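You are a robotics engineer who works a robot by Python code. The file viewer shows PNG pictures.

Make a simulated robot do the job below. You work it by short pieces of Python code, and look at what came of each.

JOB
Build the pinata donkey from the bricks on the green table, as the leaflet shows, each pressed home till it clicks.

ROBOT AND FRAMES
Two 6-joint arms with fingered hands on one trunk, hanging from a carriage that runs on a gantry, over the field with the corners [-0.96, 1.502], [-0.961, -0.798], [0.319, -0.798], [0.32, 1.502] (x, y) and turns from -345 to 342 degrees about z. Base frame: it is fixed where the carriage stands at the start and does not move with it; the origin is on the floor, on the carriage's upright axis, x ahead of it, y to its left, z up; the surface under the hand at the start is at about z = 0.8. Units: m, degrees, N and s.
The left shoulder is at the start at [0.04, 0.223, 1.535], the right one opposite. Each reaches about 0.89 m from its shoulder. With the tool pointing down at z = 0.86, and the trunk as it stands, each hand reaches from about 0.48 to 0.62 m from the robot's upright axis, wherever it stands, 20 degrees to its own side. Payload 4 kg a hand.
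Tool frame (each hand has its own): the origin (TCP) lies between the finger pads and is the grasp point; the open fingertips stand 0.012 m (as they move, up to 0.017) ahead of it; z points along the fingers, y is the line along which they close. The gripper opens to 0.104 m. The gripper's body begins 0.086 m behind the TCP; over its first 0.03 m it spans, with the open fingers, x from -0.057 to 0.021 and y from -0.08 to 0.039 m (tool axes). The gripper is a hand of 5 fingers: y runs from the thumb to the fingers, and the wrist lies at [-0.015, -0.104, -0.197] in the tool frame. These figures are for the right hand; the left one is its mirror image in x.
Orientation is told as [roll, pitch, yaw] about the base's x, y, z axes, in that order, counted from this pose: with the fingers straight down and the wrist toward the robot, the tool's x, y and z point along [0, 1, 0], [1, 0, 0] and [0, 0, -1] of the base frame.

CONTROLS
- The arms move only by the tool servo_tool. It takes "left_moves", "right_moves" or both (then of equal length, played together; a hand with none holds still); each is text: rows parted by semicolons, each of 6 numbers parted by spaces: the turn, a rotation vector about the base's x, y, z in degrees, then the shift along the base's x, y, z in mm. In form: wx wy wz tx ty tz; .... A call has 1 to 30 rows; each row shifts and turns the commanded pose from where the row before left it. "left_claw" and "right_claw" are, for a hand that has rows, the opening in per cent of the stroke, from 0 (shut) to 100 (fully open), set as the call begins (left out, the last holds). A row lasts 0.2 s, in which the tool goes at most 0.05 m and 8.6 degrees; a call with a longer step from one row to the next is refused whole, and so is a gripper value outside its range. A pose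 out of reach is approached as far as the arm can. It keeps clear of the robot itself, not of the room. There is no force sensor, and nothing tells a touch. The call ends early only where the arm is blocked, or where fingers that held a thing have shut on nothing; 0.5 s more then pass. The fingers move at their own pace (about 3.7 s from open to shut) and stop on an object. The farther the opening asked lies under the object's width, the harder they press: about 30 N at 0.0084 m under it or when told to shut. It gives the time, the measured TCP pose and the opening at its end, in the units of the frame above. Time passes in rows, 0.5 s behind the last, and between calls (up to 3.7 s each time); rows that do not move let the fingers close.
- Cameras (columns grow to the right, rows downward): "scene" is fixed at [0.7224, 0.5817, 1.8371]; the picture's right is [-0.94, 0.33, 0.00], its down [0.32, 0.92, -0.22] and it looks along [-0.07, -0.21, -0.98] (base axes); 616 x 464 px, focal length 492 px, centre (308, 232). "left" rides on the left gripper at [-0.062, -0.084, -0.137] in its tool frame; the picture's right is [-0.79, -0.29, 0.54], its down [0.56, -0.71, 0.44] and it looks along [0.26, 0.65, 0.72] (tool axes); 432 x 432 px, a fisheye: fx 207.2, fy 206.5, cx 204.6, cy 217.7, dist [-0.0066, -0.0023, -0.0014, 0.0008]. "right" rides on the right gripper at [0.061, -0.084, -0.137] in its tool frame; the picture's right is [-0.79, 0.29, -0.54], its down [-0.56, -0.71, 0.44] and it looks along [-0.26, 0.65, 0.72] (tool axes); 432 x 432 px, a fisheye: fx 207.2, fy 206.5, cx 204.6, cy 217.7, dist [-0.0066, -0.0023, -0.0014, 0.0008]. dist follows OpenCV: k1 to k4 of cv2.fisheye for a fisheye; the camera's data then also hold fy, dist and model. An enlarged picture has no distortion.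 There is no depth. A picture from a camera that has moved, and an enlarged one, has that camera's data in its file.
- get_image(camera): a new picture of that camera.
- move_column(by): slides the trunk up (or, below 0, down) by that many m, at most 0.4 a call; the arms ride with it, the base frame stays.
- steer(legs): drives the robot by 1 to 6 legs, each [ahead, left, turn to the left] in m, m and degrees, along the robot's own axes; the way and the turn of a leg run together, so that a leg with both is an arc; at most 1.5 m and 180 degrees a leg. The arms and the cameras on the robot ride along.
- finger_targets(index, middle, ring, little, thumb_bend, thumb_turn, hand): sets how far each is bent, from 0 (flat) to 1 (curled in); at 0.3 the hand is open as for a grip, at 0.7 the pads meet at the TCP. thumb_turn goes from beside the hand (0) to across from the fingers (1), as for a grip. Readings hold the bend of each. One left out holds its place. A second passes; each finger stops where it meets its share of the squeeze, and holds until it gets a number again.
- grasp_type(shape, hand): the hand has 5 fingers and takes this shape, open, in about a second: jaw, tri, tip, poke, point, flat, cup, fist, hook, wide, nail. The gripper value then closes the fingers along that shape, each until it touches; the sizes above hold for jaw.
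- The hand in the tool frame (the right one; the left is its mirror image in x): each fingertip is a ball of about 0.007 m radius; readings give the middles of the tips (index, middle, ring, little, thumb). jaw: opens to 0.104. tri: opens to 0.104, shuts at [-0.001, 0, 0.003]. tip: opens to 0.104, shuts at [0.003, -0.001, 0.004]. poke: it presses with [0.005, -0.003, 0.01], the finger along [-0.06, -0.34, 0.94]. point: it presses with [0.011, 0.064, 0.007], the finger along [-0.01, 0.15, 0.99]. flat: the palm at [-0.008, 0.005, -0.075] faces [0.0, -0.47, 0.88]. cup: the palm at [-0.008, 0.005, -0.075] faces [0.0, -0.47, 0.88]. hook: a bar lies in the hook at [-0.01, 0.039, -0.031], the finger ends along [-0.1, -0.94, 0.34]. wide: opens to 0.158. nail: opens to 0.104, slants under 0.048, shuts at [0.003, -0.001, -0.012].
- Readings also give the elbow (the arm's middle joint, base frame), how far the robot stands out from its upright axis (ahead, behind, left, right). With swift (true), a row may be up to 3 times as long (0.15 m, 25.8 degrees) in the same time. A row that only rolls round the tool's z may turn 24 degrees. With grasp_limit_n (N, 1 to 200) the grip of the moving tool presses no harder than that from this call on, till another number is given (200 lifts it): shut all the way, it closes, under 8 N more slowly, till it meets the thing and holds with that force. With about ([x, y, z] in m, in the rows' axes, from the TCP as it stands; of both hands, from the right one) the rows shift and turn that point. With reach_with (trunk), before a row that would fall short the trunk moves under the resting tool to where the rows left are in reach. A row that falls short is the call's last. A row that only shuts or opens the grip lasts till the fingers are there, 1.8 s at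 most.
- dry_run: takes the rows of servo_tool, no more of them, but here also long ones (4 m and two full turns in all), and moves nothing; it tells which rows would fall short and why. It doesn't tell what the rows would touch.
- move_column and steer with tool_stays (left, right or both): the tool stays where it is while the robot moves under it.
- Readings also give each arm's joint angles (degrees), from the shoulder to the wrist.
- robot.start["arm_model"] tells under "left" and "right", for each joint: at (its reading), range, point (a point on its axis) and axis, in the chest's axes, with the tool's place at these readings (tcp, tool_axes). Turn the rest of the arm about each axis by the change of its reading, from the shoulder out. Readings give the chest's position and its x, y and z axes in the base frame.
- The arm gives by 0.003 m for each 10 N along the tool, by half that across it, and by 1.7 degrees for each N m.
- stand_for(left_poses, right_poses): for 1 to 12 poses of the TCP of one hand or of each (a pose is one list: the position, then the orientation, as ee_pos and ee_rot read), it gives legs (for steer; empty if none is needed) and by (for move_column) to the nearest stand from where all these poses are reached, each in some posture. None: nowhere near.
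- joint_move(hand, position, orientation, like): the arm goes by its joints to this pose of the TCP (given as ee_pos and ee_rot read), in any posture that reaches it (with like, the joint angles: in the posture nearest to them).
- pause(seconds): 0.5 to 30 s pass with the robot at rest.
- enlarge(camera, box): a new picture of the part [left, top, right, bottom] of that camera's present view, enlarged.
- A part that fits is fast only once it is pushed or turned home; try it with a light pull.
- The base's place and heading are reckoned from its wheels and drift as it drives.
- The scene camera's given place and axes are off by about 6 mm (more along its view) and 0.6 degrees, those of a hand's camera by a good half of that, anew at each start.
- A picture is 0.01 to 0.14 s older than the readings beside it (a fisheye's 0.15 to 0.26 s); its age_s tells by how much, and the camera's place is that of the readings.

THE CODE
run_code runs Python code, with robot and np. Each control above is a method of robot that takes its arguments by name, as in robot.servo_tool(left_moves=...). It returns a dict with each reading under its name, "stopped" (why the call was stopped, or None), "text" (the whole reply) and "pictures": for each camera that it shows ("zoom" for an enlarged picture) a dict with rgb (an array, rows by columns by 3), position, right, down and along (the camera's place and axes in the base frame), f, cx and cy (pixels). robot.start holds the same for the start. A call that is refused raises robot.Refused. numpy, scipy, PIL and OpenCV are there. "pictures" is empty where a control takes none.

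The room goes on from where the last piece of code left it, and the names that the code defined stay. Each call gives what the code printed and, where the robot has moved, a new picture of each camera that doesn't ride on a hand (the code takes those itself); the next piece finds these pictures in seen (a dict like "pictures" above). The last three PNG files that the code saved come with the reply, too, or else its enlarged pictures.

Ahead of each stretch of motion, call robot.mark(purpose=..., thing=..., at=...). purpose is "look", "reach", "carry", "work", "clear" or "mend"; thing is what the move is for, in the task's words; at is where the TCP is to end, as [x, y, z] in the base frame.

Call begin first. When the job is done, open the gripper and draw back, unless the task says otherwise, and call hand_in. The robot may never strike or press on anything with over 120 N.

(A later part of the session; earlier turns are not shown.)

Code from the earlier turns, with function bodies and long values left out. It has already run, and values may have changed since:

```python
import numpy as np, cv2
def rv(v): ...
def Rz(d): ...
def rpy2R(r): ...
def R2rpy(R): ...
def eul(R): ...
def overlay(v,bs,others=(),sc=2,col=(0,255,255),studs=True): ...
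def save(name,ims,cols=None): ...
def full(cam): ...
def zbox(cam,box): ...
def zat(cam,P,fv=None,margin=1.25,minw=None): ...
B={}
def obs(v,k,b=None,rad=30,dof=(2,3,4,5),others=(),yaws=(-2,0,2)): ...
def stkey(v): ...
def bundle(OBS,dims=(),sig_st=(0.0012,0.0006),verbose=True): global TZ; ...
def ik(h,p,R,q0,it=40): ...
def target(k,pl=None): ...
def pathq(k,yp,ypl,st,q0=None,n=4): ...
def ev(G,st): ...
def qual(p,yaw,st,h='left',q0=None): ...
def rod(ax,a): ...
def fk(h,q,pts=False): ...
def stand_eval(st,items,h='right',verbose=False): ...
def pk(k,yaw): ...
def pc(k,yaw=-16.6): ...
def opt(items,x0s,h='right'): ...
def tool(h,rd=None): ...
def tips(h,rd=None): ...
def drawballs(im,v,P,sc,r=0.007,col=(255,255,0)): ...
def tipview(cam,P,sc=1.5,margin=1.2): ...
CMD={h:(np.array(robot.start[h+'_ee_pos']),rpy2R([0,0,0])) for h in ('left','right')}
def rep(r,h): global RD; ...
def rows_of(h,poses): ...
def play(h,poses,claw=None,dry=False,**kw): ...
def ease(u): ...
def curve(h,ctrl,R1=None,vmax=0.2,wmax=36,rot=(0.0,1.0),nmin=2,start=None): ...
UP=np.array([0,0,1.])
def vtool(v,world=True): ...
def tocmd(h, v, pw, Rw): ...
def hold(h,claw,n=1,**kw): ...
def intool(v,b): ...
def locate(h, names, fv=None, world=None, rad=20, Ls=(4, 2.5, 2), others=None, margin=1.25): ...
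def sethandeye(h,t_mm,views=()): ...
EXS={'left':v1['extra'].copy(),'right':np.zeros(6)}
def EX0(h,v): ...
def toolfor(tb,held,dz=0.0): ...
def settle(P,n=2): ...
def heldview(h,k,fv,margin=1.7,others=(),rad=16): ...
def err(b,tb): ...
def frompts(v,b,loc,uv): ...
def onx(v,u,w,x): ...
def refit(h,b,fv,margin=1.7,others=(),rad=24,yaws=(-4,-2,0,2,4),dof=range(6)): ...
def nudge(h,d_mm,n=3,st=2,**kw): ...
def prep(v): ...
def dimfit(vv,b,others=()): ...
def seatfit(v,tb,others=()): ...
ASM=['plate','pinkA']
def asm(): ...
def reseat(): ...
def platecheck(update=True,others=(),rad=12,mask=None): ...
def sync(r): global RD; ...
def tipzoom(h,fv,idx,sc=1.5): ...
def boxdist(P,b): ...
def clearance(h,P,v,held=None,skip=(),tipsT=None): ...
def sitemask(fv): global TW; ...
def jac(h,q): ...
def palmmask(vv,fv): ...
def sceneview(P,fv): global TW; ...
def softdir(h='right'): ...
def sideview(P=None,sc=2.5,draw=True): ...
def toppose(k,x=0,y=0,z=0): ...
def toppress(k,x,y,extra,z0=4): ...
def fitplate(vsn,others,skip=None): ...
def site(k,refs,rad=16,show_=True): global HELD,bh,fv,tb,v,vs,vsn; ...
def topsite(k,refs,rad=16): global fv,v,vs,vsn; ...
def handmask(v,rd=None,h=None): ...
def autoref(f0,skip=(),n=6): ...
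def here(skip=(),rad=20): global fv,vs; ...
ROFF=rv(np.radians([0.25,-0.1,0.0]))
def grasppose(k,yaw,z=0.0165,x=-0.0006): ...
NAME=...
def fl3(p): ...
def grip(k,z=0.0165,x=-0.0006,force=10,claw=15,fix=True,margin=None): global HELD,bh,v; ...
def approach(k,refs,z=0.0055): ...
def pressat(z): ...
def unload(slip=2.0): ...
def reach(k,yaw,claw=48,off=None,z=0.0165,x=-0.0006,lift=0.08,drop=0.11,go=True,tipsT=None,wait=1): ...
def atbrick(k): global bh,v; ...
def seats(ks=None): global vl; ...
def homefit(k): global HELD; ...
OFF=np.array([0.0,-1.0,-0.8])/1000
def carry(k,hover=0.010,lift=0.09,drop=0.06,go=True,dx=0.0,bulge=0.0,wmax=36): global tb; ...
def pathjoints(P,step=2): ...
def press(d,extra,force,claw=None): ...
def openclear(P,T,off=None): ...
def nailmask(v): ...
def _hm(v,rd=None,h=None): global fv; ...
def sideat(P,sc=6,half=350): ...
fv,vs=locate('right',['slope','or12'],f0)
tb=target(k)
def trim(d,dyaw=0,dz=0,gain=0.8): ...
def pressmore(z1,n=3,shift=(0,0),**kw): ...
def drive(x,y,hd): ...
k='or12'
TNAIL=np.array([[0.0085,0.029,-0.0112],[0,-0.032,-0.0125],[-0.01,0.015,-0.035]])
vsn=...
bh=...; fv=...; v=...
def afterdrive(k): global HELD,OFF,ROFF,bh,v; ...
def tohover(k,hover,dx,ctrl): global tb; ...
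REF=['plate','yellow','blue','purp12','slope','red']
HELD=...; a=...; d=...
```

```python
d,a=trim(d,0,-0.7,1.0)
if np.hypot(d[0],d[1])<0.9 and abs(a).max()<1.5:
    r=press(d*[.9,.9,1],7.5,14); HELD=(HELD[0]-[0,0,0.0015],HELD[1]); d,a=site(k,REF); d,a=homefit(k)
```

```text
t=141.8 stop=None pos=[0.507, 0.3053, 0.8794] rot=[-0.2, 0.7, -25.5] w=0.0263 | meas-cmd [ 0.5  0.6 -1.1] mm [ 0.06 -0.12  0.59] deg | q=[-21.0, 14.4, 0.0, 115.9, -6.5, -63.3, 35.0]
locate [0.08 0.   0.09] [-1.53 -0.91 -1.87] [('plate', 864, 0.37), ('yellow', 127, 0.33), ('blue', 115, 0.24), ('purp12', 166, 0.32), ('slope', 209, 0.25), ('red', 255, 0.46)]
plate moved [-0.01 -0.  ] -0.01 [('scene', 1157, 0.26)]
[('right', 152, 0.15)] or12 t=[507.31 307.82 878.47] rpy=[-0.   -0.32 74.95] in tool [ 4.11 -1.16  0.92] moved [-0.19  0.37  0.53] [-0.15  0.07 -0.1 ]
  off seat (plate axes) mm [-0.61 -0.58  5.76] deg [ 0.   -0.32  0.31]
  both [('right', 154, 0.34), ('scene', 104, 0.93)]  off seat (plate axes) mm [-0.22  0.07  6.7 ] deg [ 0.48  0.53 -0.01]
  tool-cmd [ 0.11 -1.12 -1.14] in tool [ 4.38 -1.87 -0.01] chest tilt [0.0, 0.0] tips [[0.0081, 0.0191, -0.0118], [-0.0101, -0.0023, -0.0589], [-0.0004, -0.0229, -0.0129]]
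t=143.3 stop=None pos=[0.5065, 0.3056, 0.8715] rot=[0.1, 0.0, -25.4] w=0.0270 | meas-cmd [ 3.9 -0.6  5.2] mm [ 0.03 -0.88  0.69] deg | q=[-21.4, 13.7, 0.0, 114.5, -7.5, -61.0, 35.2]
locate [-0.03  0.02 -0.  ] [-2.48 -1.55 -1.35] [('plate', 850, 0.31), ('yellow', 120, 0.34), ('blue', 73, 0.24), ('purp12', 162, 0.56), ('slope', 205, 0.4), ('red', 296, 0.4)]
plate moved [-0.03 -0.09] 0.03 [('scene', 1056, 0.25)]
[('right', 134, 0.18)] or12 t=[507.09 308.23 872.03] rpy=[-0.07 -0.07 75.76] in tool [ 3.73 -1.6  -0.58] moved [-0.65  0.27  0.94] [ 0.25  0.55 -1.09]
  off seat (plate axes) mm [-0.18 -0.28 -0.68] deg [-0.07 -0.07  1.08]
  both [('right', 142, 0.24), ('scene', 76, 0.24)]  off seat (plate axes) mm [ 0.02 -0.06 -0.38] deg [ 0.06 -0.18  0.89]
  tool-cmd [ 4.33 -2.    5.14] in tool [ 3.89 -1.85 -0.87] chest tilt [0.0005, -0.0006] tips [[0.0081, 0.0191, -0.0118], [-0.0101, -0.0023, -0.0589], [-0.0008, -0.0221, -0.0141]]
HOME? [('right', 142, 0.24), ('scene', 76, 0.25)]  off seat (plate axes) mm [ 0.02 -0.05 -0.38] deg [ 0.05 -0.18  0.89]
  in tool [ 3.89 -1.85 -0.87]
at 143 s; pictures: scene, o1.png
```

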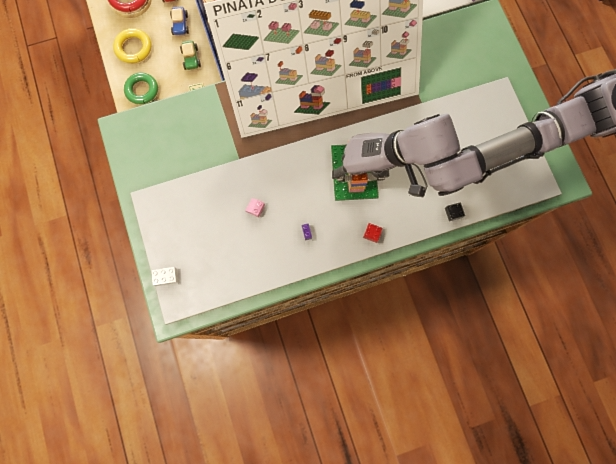

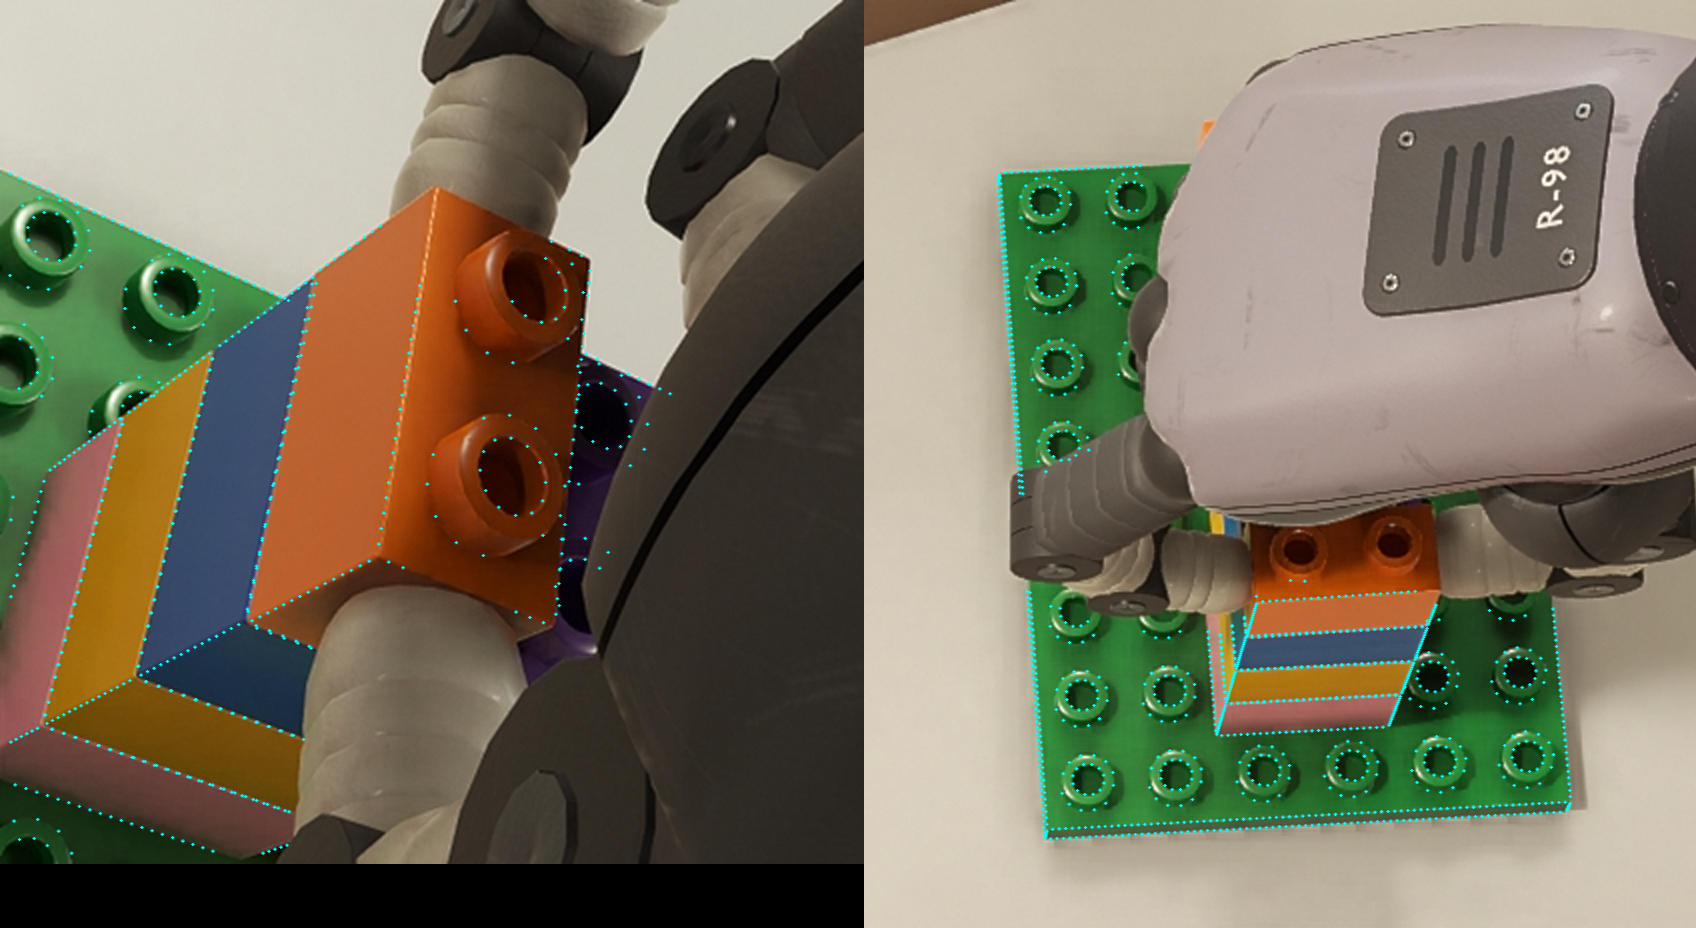

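```python
unload(1.0); ASM.append(k); reseat()
OFF=np.array([0.2,-1.1,-1.6])/1000; ROFF=rv(np.radians([0.15,-0.15,0.6]))
k='red'; b=B[k]; robot.mark(purpose='reach',thing=NAME[k],at=fl3(b.t+UP*0.0165))
p0=CMD['right'][0]; P=[CMD['right']]+curve('right',[p0+UP*0.03,p0+[0,0.02,0.045],[0.508,0.39,0.905]],rpy2R([0,0,-35]),vmax=0.15,rot=(0.4,1))
c=openclear(P,TNAIL); pw,Rw=grasppose(k,eul(b.R)[2]-90+0.3); pg=pw-OFF; Rg=ROFF.T@Rw
P2=curve('right',[pg+UP*0.06,pg],Rg,vmax=0.08,start=P[-1],rot=(0,0.7)); t=play('right',P+P2,dry=True); print(t.split('\n')[0]); pathjoints(P+P2,4)
if c>2 and t.startswith('every'):
    play('right',P,claw=44)
    r=robot.grasp_type(shape='tri',hand='right'); rep(r,'right')
    play('right',settle(P2,1),claw=48)
    im=atbrick(k); save('o1.png',[im]); platecheck()
```

```text
t=144.3 stop=None pos=[0.5083, 0.3038, 0.8734] rot=[0.0, 0.3, -25.5] w=0.0262 | meas-cmd [ 1.7 -1.1  0.6] mm [ 0.06 -0.56  0.59] deg | q=[-21.1, 14.1, 0.0, 114.7, -7.0, -61.8, 35.1]
clear {'blue': 8.8, 'pplate': 9.0, 'or12': 6.3}
right hand would fall short: row 9, 10, 11, 12, 13 (row 9: the arm would meet the robot's body; short by 0.007 m and 1.0 degrees; another posture of the arm reaches the last pose; with reach_with the robot looks for a place from which the rows are in reach)
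1 [0.507 0.305 0.873] [-21.  14.   0. 115.  -7. -62.  36.] 0.0 0.118
5 [0.507 0.363 0.909] [-18.  -2.   0. 121. -19. -70.  29.] 0.0 0.111
9 [0.508 0.397 0.898] [-18. -12.   0. 117. -31. -67.  32.] 0.0 0.113
13 [0.508 0.415 0.848] [-18. -15.   0. 106. -38. -59.  42.] 0.0 0.111
16 [0.508 0.416 0.827] [-18. -14.   0. 102. -39. -56.  46.] 0.0 0.108
at 144 s; pictures: scene
```

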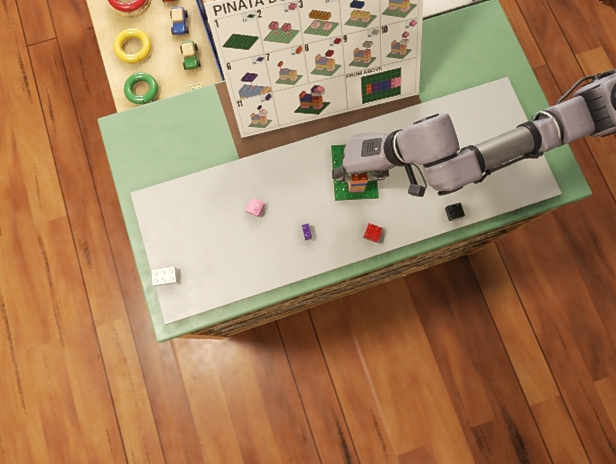

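```python
P=[CMD['right']]+curve('right',[p0+UP*0.05,p0+[0,0.01,0.05],[0.508,0.41,0.90]],rpy2R([0,0,22]),vmax=0.15,wmax=41,rot=(0.25,1))
c=openclear(P,TNAIL); pw,Rw=grasppose(k,eul(b.R)[2]+0.3); pg=pw-OFF; Rg=ROFF.T@Rw
P2=curve('right',[pg+UP*0.06,pg],Rg,vmax=0.08,start=P[-1],rot=(0,0.65),wmax=41); t=play('right',P+P2,dry=True); print(t.split('\n')[0]); pathjoints(P+P2,4)
openclear([P[-1]]+P2,np.array([[0.011,0.058,0.003],[-0.01,0.059,0.004],[0,-0.06,0.002],[0,-0.065,-0.045]]))
if c>2 and t.startswith('every'):
    B[k].R=Rz(90)@B[k].R
    play('right',P,claw=44)
    r=robot.grasp_type(shape='tri',hand='right'); rep(r,'right')
    play('right',settle(P2,1),claw=48)
    im=atbrick(k); save('o1.png',[im]); platecheck()
```

```text
clear {'blue': 8.3, 'pplate': 9.0, 'or12': 6.0}
every row is in reach
1 [0.507 0.305 0.873] [-21.  14.   0. 115.  -7. -62.  36.] 0.0 0.118
5 [0.507 0.308 0.902] [-21.  16.   0. 120.  -6. -68.  35.] 0.0 0.104
9 [0.507 0.367 0.91 ] [-21.  11.   0. 125.   5. -67.   9.] 0.0 0.097
13 [0.508 0.408 0.9  ] [-20.  11.   0. 125.  21. -69. -15.] 0.0 0.096
17 [0.507 0.413 0.882] [-18.  16.   0. 121.  34. -70. -30.] 0.0 0.099
21 [0.507 0.415 0.835] [-14.  16.   0. 111.  43. -70. -48.] 0.0002 0.113
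23 [0.507 0.415 0.827] [-14.  16.   0. 109.  43. -69. -50.] 0.0 0.115
clear {'plate': 16.8}
t=148.5 stop=None pos=[0.5109, 0.4087, 0.899] rot=[0.2, -0.2, 22.3] w=0.0440 | meas-cmd [ 2.9 -1.3 -1. ] mm [ 0.26 -0.11  0.3 ] deg | q=[-19.2, 11.1, 0.0, 124.8, 21.7, -69.4, -17.2]
t=149.4 stop=None pos=[0.5109, 0.4089, 0.899] rot=[0.3, -0.2, 22.2] w=0.0974 | meas-cmd [ 2.9 -1.1 -1. ] mm [ 0.35 -0.07  0.2 ] deg | q=[-19.3, 11.2, 0.0, 124.9, 21.7, -69.3, -17.1]
t=151.9 stop=None pos=[0.5079, 0.4155, 0.8248] rot=[0.1, 0.2, 50.5] w=0.0497 | meas-cmd [ 1.  0. -2.] mm [0.06 0.05 0.5 ] deg | q=[-13.8, 15.3, 0.0, 109.0, 42.6, -69.8, -50.2]
locate [-0.01  0.1  -0.01] [-1.28 -0.93 -1.57] [('or12', 190, 0.25), ('red', 209, 0.53), ('pinkA', 149, 0.28)]
[('right', 214, 0.14)] red t=[508.11 414.2  808.05] rpy=[ -0.2    0.15 139.95] in tool [-1.63  0.89 16.04] | tool-cmd [-0.55 -0.9  -2.71]
tool rpy [ 0.2872  0.2204 50.3555]
plate moved [ 0.06 -0.06] 0.0 [('scene', 1105, 0.23)]
at 152 s; pictures: scene, o1.png
```

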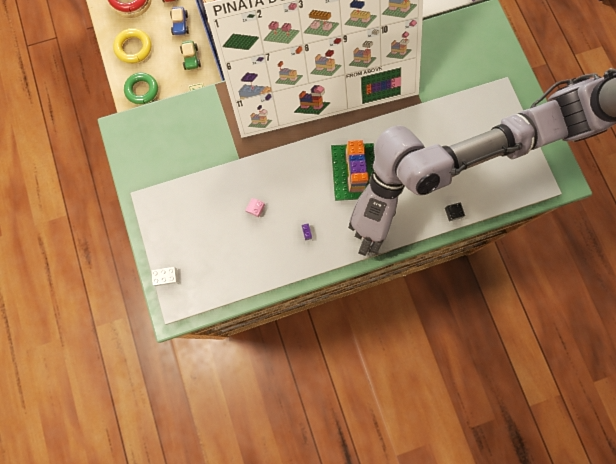

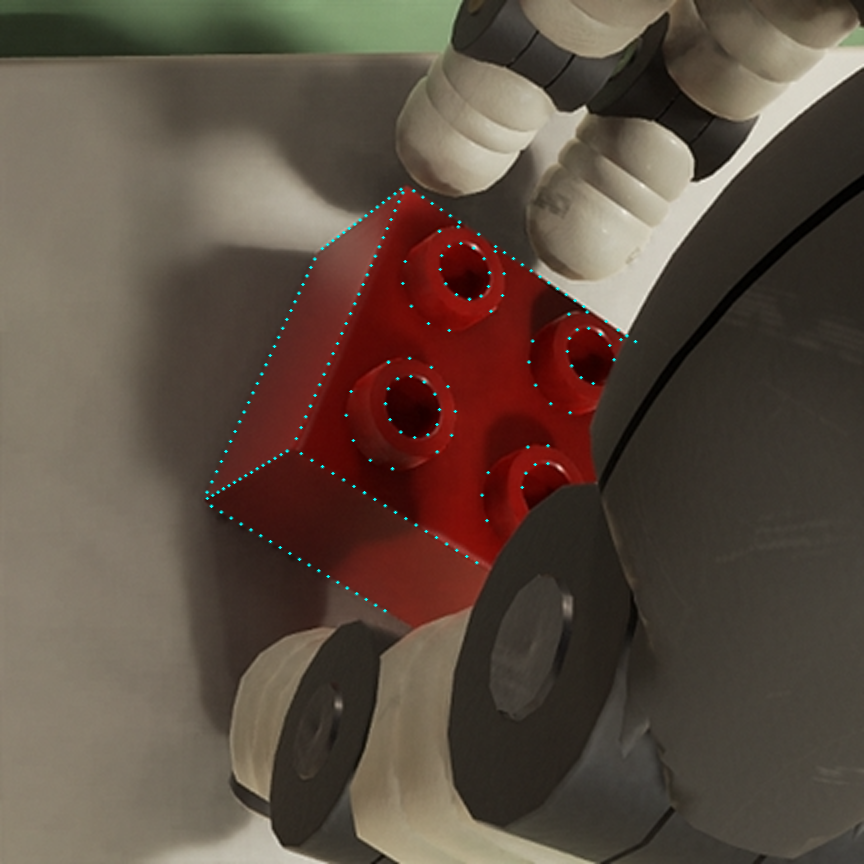

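```python
im0=grip(k,z=0.016); save('o2.png',im0)
def tohover(k,hover,dx,ctrl,rot=(0,0.75),vmax=0.14,wmax=40,mark=True):
    global tb
    tb=target(k); pw,Rw=toolfor(tb,HELD,hover); ex=B['plate'].R[:,0]; ph=pw-OFF+ex*dx; Rh=ROFF.T@Rw
    P=curve('right',ctrl(CMD['right'][0],ph)+[ph],Rh,vmax=vmax,rot=rot,wmax=wmax); o=clearance('right',P,v,k); t=play('right',P,dry=True); print(t.split('\n')[0],R2rpy(Rh),len(P)); pathjoints(P,3)
    if t.startswith('every') and min(list(o.values())+[9])>1.2:
        if mark: robot.mark(purpose='carry',thing=NAME[k],at=fl3(ph-UP*hover-ex*dx))
        play('right',settle(P,3)); return True
    return False
REF=['plate','yellow','blue','or12','pplate','purp12','slope']
if tohover(k,0.0105,0,lambda p0,ph:[p0+UP*0.11,[0.57,0.38,0.94],[0.56,0.27,0.935],ph+[0.005,0,0.025]],rot=(0.1,0.85)): d,a=site(k,REF)
```

```text
correct [ 1.4  0.1 -0.1]
t=153.6 stop=None pos=[0.5074, 0.4146, 0.8245] rot=[0.1, 0.2, 50.5] w=0.0275 | meas-cmd [-1.  -1.  -2.3] mm [0.06 0.05 0.5 ] deg | q=[-13.4, 15.4, 0.0, 108.7, 42.6, -69.9, -50.2]
[[0.007, 0.0197, 0.0037], [-0.0102, 0.0196, 0.0044], [-0.0262, -0.0069, -0.0619], [-0.0417, -0.0092, -0.0676], [-0.0004, -0.0215, 0.0032]]
locate [-0.06 -0.07 -0.17] [-2.09 -0.04 -1.7 ] [('or12', 189, 0.22), ('pinkA', 149, 0.31)]
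[('right', 134, 0.19)] red t=[507.95 413.4  809.14] rpy=[  1.24   1.54 139.89] in tool [-0.74 -0.44 15.28] | tool-cmd [-0.62 -1.33 -2.33]
clearance mm {'orange': 5.6, 'blue': 5.7, 'pplate': 15.1, 'or12': 13.7}
every row is in reach [  1.556   -0.9056 -15.5419] 18
1 [0.508 0.416 0.829] [-14.  16.   0. 110.  43. -70. -49.] 0.0001 0.115
4 [0.511 0.414 0.859] [-15.  17.   0. 115.  41. -71. -41.] 0.0 0.107
7 [0.528 0.392 0.91 ] [-16.  20.   0. 123.  32. -70. -19.] 0.0 0.094
10 [0.541 0.327 0.931] [-19.  29.   0. 123.  23. -63.   9.] 0.0 0.088
13 [0.519 0.266 0.924] [-27.  39.   0. 121.  14. -55.  36.] 0.0 0.078
16 [0.492 0.242 0.907] [-34.  44.   0. 118.  10. -48.  47.] 0.0 0.07
18 [0.488 0.24  0.9  ] [-34.  43.   0. 117.   9. -47.  47.] 0.0 0.074
t=157.9 stop=None pos=[0.4881, 0.2397, 0.8979] rot=[1.6, -0.8, -15.0] w=0.0260 | meas-cmd [ 0.2 -0.6 -2.2] mm [0.07 0.09 0.54] deg | q=[-33.5, 42.1, 0.0, 117.3, 9.9, -47.1, 45.1]
locate [-0.07 -0.08  0.08] [-1.38 -1.46 -1.43] [('plate', 788, 0.31), ('yellow', 189, 0.33), ('blue', 222, 0.28), ('or12', 158, 0.67), ('pplate', 234, 0.76), ('purp12', 192, 0.27), ('slope', 205, 0.24)]
plate moved [ 0.01 -0.04] 0.02 [('scene', 2382, 0.26)]
[('right', 136, 0.19)] red t=[487.5  238.77 882.52] rpy=[ 0.04 -0.34 74.99] in tool [-0.84 -0.58 15.54] moved [-0.09 -0.14  0.26] [-0.14  0.44 -0.33]
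  off seat (plate axes) mm [-0.27  0.36  9.82] deg [ 0.04 -0.34  0.29]
  both [('right', 136, 0.25), ('scene', 140, 0.36)]  off seat (plate axes) mm [-0.19  0.54 10.05] deg [ 0.15 -0.31  0.31]
  tool-cmd [ 0.01 -1.25 -2.02] in tool [-0.75 -0.76 15.3 ] chest tilt [0.0, 0.0] tips [[0.007, 0.0197, 0.0037], [-0.0102, 0.0196, 0.0044], [0.0002, -0.0222, 0.0029]]
at 158 s; pictures: scene, o2.png, o1.png
```

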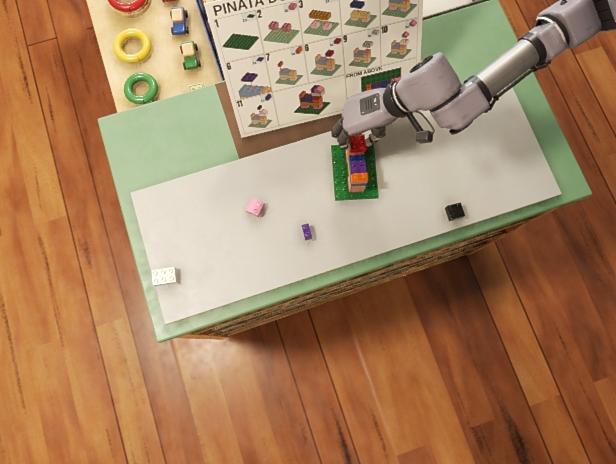

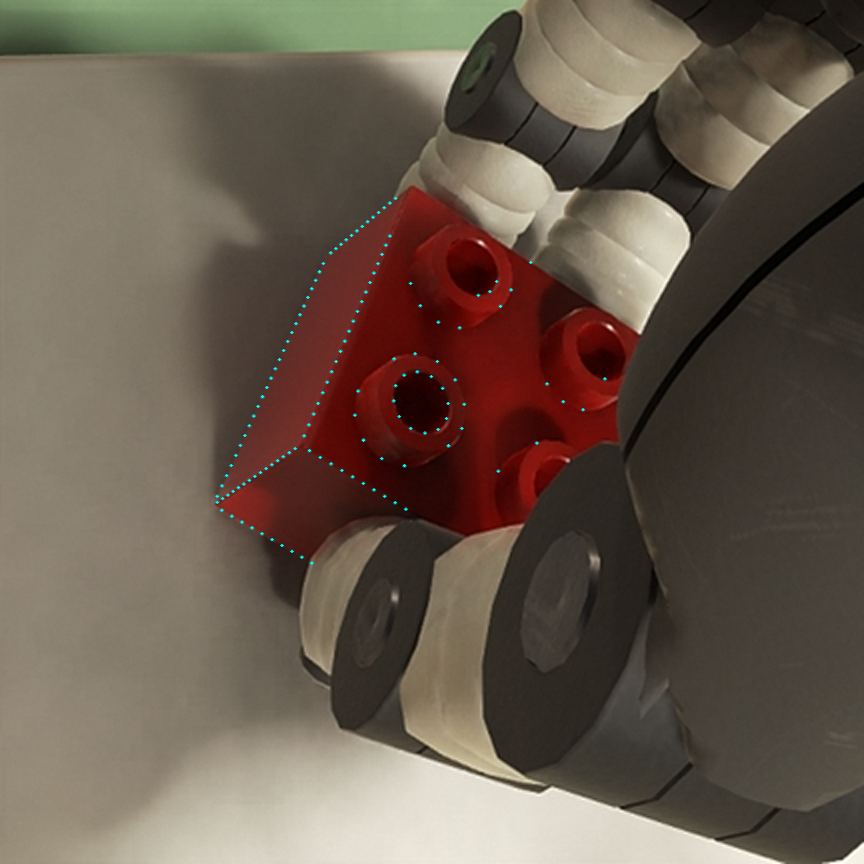

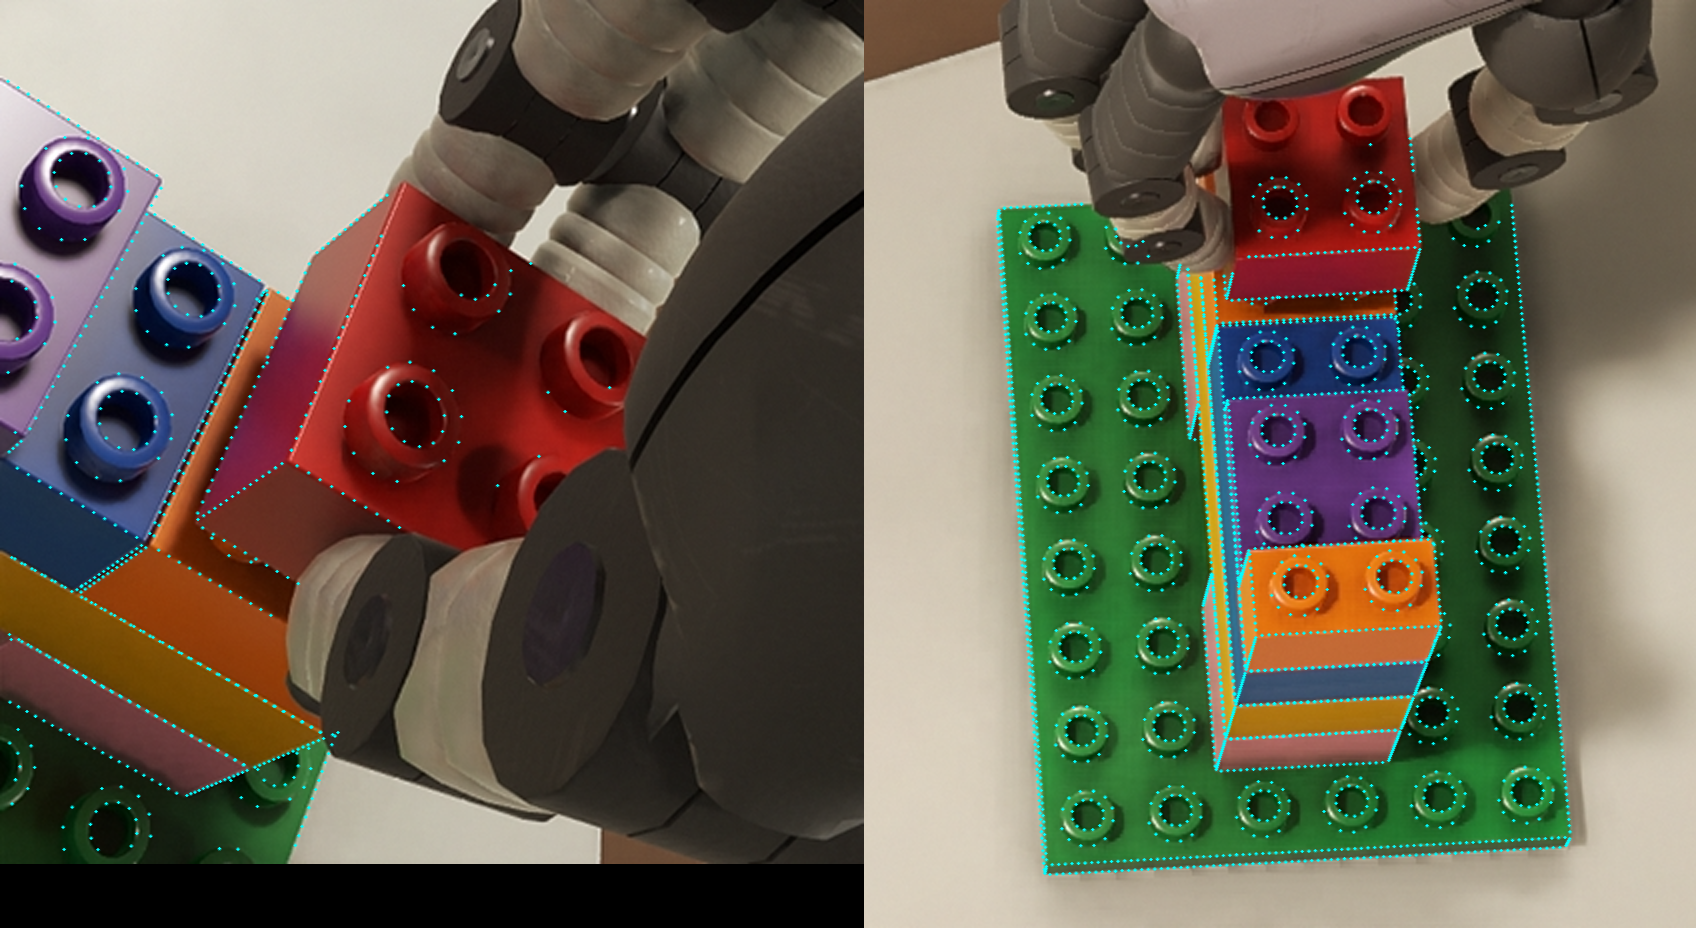

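```python
LV=0.0191; reseat()
d,a=trim(d,-0.3,-4.3,1.0)
if np.hypot(d[0],d[1])<1.0 and abs(a).max()<1.5:
    r=press(d*[.9,.9,1],12,20); HELD=(HELD[0]-[0,0,0.002],HELD[1]); d,a=site(k,REF); d,a=homefit(k); save('o1.png',[overlay(v,[B[k]]+asm()),overlay(vsn,[B[k]]+asm())[:,200:1032]])
```

```text
t=158.8 stop=None pos=[0.4894, 0.2395, 0.8932] rot=[1.6, -0.8, -15.0] w=0.0259 | meas-cmd [ 0.9 -0.8 -2.6] mm [0.07 0.09 0.84] deg | q=[-32.6, 40.8, 0.0, 116.6, 10.0, -47.1, 43.7]
locate [ 0.02 -0.05  0.09] [-0.92 -0.7  -2.6 ] [('plate', 794, 0.39), ('yellow', 185, 0.28), ('blue', 222, 0.31), ('or12', 159, 0.68), ('pplate', 231, 0.62), ('purp12', 191, 0.11), ('slope', 207, 0.22)]
plate moved [-0.02 -0.03] 0.0 [('scene', 2376, 0.27)]
[('right', 136, 0.22)] red t=[488.99 239.3  878.06] rpy=[ 0.02 -0.34 75.08] in tool [-0.83 -0.55 15.59] moved [-0.08  0.21  0.29] [-0.05 -0.03 -0.04]
  off seat (plate axes) mm [ 0.66 -0.94  5.66] deg [ 0.02 -0.34  0.38]
  both [('right', 136, 0.32), ('scene', 150, 0.38)]  off seat (plate axes) mm [ 0.81 -0.65  6.07] deg [ 0.11 -0.3   0.27]
  tool-cmd [ 0.87 -0.77 -2.14] in tool [-0.66 -0.83 15.17] chest tilt [0.0, 0.0001] tips [[0.007, 0.0197, 0.0037], [-0.0102, 0.0196, 0.0044], [0.0002, -0.0222, 0.0029]]
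at 159 s; pictures: scene, o1.png
```

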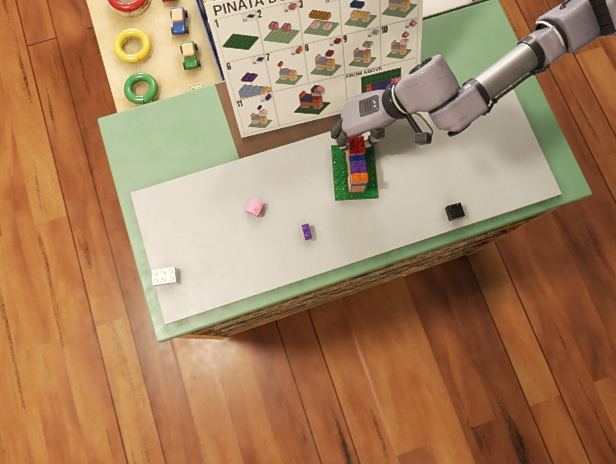

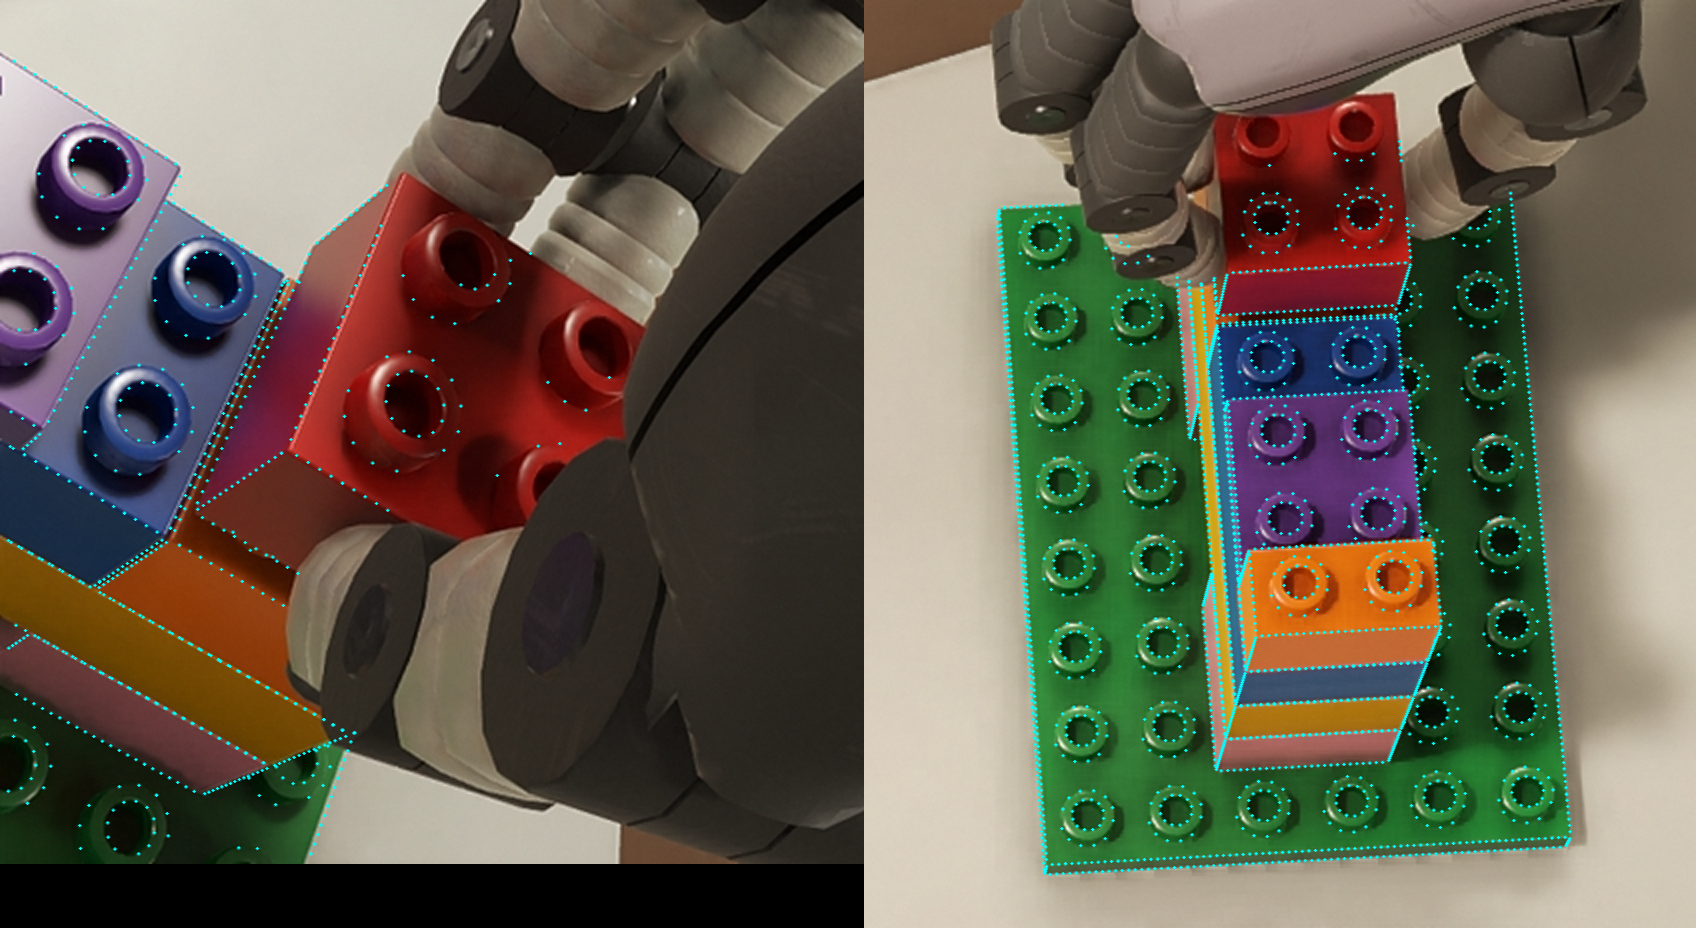

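```python
import inspect
print(k, ASM, REF)
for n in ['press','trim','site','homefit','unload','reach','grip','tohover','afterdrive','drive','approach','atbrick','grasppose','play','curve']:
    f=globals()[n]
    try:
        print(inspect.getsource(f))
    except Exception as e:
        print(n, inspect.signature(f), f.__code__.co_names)
d,a=site(k,REF); print(d,a)
```

```text
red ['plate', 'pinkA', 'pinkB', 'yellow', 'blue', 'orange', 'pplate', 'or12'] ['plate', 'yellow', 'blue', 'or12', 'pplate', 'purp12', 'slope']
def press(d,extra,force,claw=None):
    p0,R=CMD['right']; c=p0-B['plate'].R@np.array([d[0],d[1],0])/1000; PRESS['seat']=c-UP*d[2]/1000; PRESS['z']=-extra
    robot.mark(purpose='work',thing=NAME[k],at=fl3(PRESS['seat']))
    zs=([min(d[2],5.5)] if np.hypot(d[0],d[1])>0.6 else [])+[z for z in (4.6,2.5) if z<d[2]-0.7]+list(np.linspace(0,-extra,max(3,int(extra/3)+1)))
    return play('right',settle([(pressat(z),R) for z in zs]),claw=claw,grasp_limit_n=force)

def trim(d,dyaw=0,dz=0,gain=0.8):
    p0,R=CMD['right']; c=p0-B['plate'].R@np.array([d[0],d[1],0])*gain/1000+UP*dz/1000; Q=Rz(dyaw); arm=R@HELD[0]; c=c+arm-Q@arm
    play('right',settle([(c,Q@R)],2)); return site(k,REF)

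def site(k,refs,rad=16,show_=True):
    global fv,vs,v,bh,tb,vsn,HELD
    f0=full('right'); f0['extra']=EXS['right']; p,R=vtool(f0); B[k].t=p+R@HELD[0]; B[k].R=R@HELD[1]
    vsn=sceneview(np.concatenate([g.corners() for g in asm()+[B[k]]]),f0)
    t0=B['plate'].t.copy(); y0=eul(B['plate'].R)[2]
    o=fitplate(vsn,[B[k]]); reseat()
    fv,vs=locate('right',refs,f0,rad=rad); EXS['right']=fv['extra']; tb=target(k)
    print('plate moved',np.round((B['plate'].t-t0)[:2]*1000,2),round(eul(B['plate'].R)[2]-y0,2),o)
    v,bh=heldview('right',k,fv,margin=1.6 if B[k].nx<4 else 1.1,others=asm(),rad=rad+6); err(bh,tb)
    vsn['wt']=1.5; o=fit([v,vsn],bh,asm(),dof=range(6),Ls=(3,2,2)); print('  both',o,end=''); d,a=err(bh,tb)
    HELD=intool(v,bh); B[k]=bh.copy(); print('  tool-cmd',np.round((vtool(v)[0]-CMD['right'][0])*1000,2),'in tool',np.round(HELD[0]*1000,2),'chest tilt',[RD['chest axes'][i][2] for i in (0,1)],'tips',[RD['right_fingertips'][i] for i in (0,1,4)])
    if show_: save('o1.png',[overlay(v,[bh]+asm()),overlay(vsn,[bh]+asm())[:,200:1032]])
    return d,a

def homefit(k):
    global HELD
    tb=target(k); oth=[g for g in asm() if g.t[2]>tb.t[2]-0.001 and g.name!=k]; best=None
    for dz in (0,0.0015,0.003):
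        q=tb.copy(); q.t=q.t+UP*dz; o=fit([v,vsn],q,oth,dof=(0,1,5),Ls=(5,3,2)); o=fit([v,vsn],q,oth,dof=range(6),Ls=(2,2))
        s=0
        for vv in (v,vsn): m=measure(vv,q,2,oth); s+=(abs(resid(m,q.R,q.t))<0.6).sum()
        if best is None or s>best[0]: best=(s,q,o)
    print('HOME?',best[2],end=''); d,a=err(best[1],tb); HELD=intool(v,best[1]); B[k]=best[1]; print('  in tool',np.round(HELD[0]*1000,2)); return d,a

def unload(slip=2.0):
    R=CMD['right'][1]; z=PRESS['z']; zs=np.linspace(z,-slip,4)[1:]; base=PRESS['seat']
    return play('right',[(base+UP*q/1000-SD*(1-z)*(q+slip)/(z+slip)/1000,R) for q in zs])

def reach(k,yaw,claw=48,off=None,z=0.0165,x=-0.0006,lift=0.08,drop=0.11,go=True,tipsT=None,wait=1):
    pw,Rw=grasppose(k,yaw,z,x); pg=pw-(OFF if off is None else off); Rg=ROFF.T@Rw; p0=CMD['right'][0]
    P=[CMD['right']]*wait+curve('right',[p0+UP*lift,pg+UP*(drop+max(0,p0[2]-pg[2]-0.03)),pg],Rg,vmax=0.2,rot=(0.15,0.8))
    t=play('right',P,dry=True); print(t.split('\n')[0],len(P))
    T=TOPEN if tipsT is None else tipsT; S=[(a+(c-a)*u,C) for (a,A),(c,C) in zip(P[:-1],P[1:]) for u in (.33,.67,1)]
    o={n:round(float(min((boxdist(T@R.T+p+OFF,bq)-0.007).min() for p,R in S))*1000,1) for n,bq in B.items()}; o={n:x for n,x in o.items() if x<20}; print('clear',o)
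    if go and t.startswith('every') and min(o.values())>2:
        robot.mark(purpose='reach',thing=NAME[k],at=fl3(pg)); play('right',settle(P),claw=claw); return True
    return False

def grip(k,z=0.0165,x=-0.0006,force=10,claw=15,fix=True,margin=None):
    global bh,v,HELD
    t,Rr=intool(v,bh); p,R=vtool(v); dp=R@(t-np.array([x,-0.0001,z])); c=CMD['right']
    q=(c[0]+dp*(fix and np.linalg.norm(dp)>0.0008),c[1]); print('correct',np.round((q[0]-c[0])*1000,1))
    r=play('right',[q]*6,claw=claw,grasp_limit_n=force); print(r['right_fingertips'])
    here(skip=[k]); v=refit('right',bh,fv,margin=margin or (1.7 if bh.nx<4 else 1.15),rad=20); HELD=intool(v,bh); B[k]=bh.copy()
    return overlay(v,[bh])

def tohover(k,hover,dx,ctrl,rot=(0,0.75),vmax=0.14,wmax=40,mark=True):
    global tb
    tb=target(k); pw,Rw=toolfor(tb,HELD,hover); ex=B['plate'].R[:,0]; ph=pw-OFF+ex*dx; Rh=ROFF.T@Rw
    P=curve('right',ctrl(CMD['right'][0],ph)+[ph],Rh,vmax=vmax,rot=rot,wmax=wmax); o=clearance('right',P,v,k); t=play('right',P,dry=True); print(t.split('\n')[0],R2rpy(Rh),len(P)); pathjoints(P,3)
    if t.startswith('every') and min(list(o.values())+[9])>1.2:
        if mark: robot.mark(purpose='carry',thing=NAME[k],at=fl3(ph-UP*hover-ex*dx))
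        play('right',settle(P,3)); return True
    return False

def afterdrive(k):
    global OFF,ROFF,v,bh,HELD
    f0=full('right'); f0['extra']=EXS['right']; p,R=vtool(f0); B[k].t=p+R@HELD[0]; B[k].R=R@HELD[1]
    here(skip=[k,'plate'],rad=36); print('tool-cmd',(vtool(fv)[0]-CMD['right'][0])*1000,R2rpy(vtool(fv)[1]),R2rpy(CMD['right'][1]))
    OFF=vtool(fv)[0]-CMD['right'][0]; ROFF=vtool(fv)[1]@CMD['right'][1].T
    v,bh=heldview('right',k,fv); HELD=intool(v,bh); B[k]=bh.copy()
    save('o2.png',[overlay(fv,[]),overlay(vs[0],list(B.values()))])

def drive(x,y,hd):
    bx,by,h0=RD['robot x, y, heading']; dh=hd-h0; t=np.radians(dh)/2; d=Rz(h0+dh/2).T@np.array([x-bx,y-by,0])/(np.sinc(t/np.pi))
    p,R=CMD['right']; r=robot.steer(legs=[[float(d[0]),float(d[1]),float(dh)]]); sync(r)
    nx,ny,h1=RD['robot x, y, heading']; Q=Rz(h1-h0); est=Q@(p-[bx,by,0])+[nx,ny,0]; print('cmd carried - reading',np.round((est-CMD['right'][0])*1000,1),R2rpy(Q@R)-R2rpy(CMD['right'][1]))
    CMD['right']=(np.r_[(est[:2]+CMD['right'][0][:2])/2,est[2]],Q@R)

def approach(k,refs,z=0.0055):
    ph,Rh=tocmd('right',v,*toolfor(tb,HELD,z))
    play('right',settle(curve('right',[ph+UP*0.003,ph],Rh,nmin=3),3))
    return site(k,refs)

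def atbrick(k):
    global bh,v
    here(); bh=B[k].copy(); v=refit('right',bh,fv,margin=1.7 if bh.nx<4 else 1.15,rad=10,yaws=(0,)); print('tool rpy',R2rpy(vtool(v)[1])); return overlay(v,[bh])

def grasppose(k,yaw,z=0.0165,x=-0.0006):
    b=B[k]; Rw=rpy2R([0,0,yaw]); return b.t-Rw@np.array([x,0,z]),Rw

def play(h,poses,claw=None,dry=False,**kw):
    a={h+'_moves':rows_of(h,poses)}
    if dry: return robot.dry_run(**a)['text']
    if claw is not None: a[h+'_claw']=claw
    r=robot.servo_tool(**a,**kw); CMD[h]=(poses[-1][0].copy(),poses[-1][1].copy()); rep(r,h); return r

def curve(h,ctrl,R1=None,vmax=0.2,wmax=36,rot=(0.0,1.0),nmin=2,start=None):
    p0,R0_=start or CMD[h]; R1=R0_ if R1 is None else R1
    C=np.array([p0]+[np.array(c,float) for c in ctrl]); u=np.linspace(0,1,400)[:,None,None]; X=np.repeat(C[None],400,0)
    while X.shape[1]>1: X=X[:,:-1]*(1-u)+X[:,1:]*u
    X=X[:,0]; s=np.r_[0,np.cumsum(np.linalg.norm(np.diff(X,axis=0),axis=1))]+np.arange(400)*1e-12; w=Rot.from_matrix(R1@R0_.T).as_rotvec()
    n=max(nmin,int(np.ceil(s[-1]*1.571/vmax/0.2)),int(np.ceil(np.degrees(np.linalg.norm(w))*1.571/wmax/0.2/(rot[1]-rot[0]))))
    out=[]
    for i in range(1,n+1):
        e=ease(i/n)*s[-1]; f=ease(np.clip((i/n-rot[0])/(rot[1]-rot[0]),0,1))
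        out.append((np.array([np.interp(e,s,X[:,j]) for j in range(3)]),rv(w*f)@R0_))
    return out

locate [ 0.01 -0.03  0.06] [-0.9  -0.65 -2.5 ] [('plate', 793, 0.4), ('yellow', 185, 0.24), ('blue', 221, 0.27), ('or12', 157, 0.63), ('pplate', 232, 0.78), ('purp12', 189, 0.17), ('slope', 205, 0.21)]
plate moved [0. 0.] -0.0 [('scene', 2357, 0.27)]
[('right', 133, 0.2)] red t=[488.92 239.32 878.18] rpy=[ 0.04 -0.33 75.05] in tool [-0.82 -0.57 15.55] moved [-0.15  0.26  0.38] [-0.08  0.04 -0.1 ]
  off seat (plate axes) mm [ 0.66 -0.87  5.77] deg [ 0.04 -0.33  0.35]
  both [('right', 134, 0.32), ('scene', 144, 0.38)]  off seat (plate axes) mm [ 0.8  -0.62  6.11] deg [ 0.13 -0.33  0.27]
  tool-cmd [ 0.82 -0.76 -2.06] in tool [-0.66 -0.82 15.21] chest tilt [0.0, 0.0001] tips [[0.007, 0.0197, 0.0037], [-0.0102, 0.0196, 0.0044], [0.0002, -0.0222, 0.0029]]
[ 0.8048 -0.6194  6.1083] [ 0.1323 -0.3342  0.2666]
at 159 s; pictures: o1.png
```

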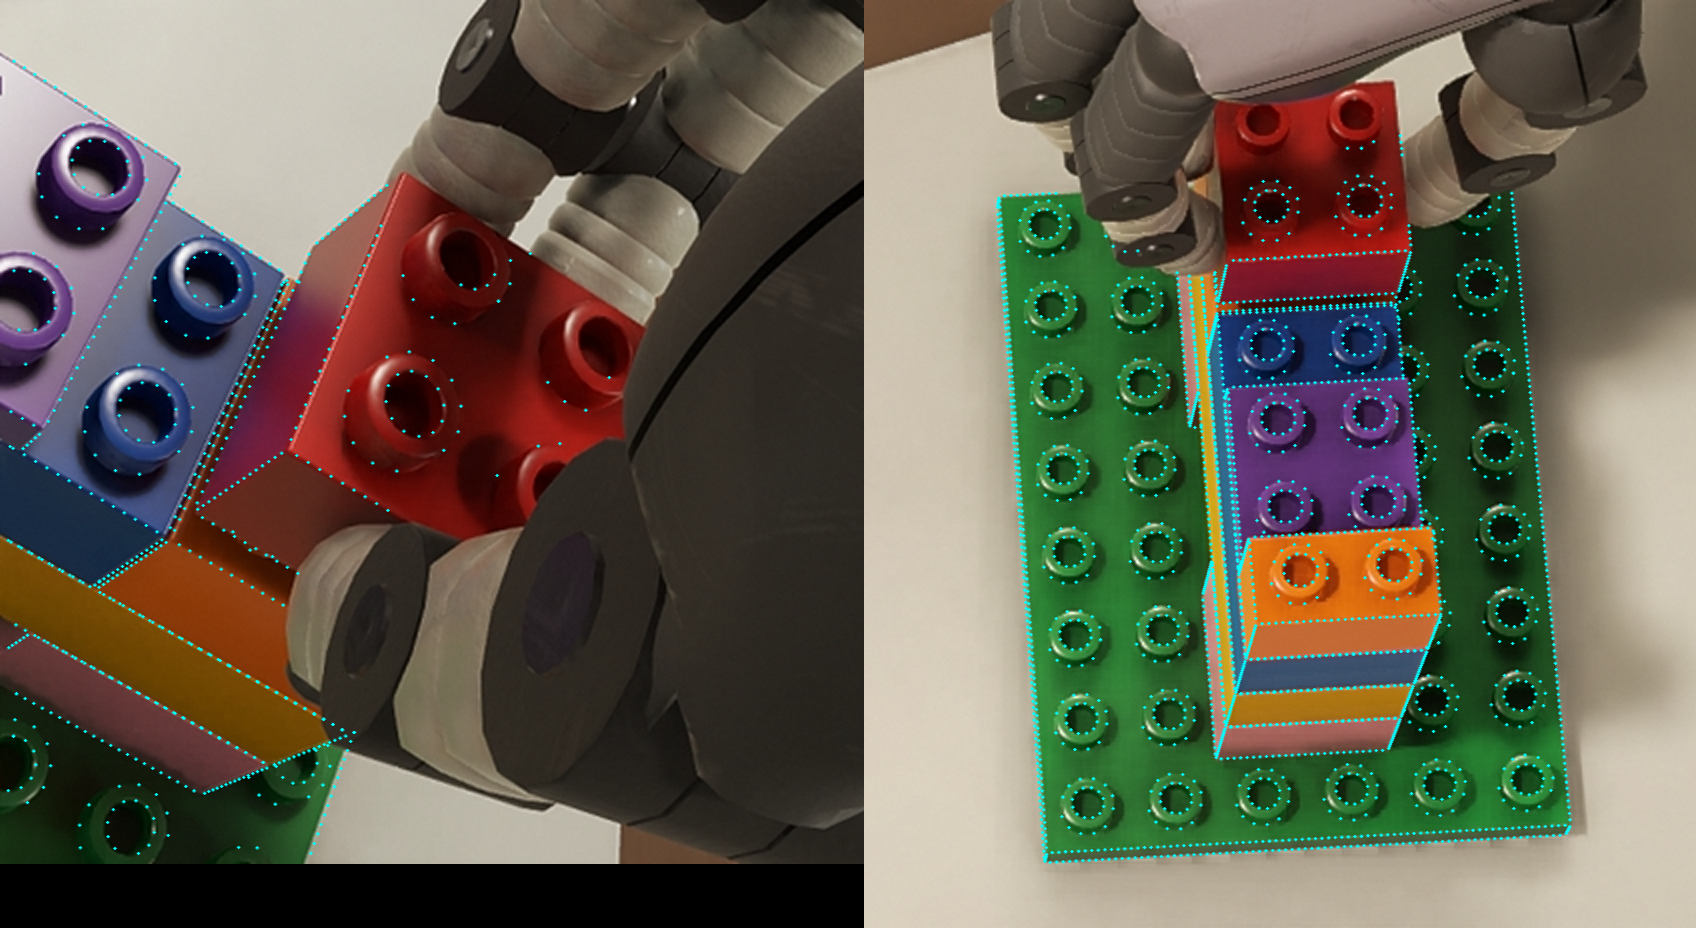

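```python
r=press(d*[.9,.9,1],12,20)
HELD=(HELD[0]-[0,0,0.002],HELD[1]); d,a=site(k,REF); d,a=homefit(k)
```

```text
t=160.9 stop=None pos=[0.4877, 0.2404, 0.8869] rot=[1.6, -1.6, -14.9] w=0.0256 | meas-cmd [ 6.  -1.3  9.2] mm [-0.14 -0.68  0.94] deg | q=[-32.9, 39.0, 0.0, 115.5, 8.4, -45.4, 42.8]
locate [ 0.02 -0.06  0.1 ] [-0.66 -0.92 -0.7 ] [('plate', 773, 0.39), ('yellow', 174, 0.27), ('blue', 219, 0.28), ('or12', 156, 0.88), ('pplate', 230, 0.65), ('purp12', 190, 0.12), ('slope', 208, 0.21)]
plate moved [0.   0.01] 0.01 [('scene', 2330, 0.26)]
[('right', 102, 0.21)] red t=[486.71 238.74 876.27] rpy=[-0.37 -1.25 74.63] in tool [-0.91 -1.02 10.47] moved [-0.25 -0.2  -2.74] [0.17 0.97 0.48]
  off seat (plate axes) mm [-0.49  1.11  3.86] deg [-0.38 -1.25 -0.09]
  both [('right', 113, 0.31), ('scene', 120, 0.38)]  off seat (plate axes) mm [-0.57  1.04  3.76] deg [-0.31 -0.23 -0.21]
  tool-cmd [ 5.9  -2.59  9.08] in tool [-0.99 -0.95 10.57] chest tilt [0.0012, -0.0014] tips [[0.0071, 0.0189, 0.0033], [-0.0104, 0.0187, 0.0032], [-0.0004, -0.0212, 0.0029]]
HOME? [('right', 114, 0.3), ('scene', 119, 0.39)]  off seat (plate axes) mm [-0.51  1.03  3.71] deg [-0.38 -0.44 -0.32]
  in tool [-0.93 -0.94 10.62]
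at 161 s; pictures: scene, o1.png
```

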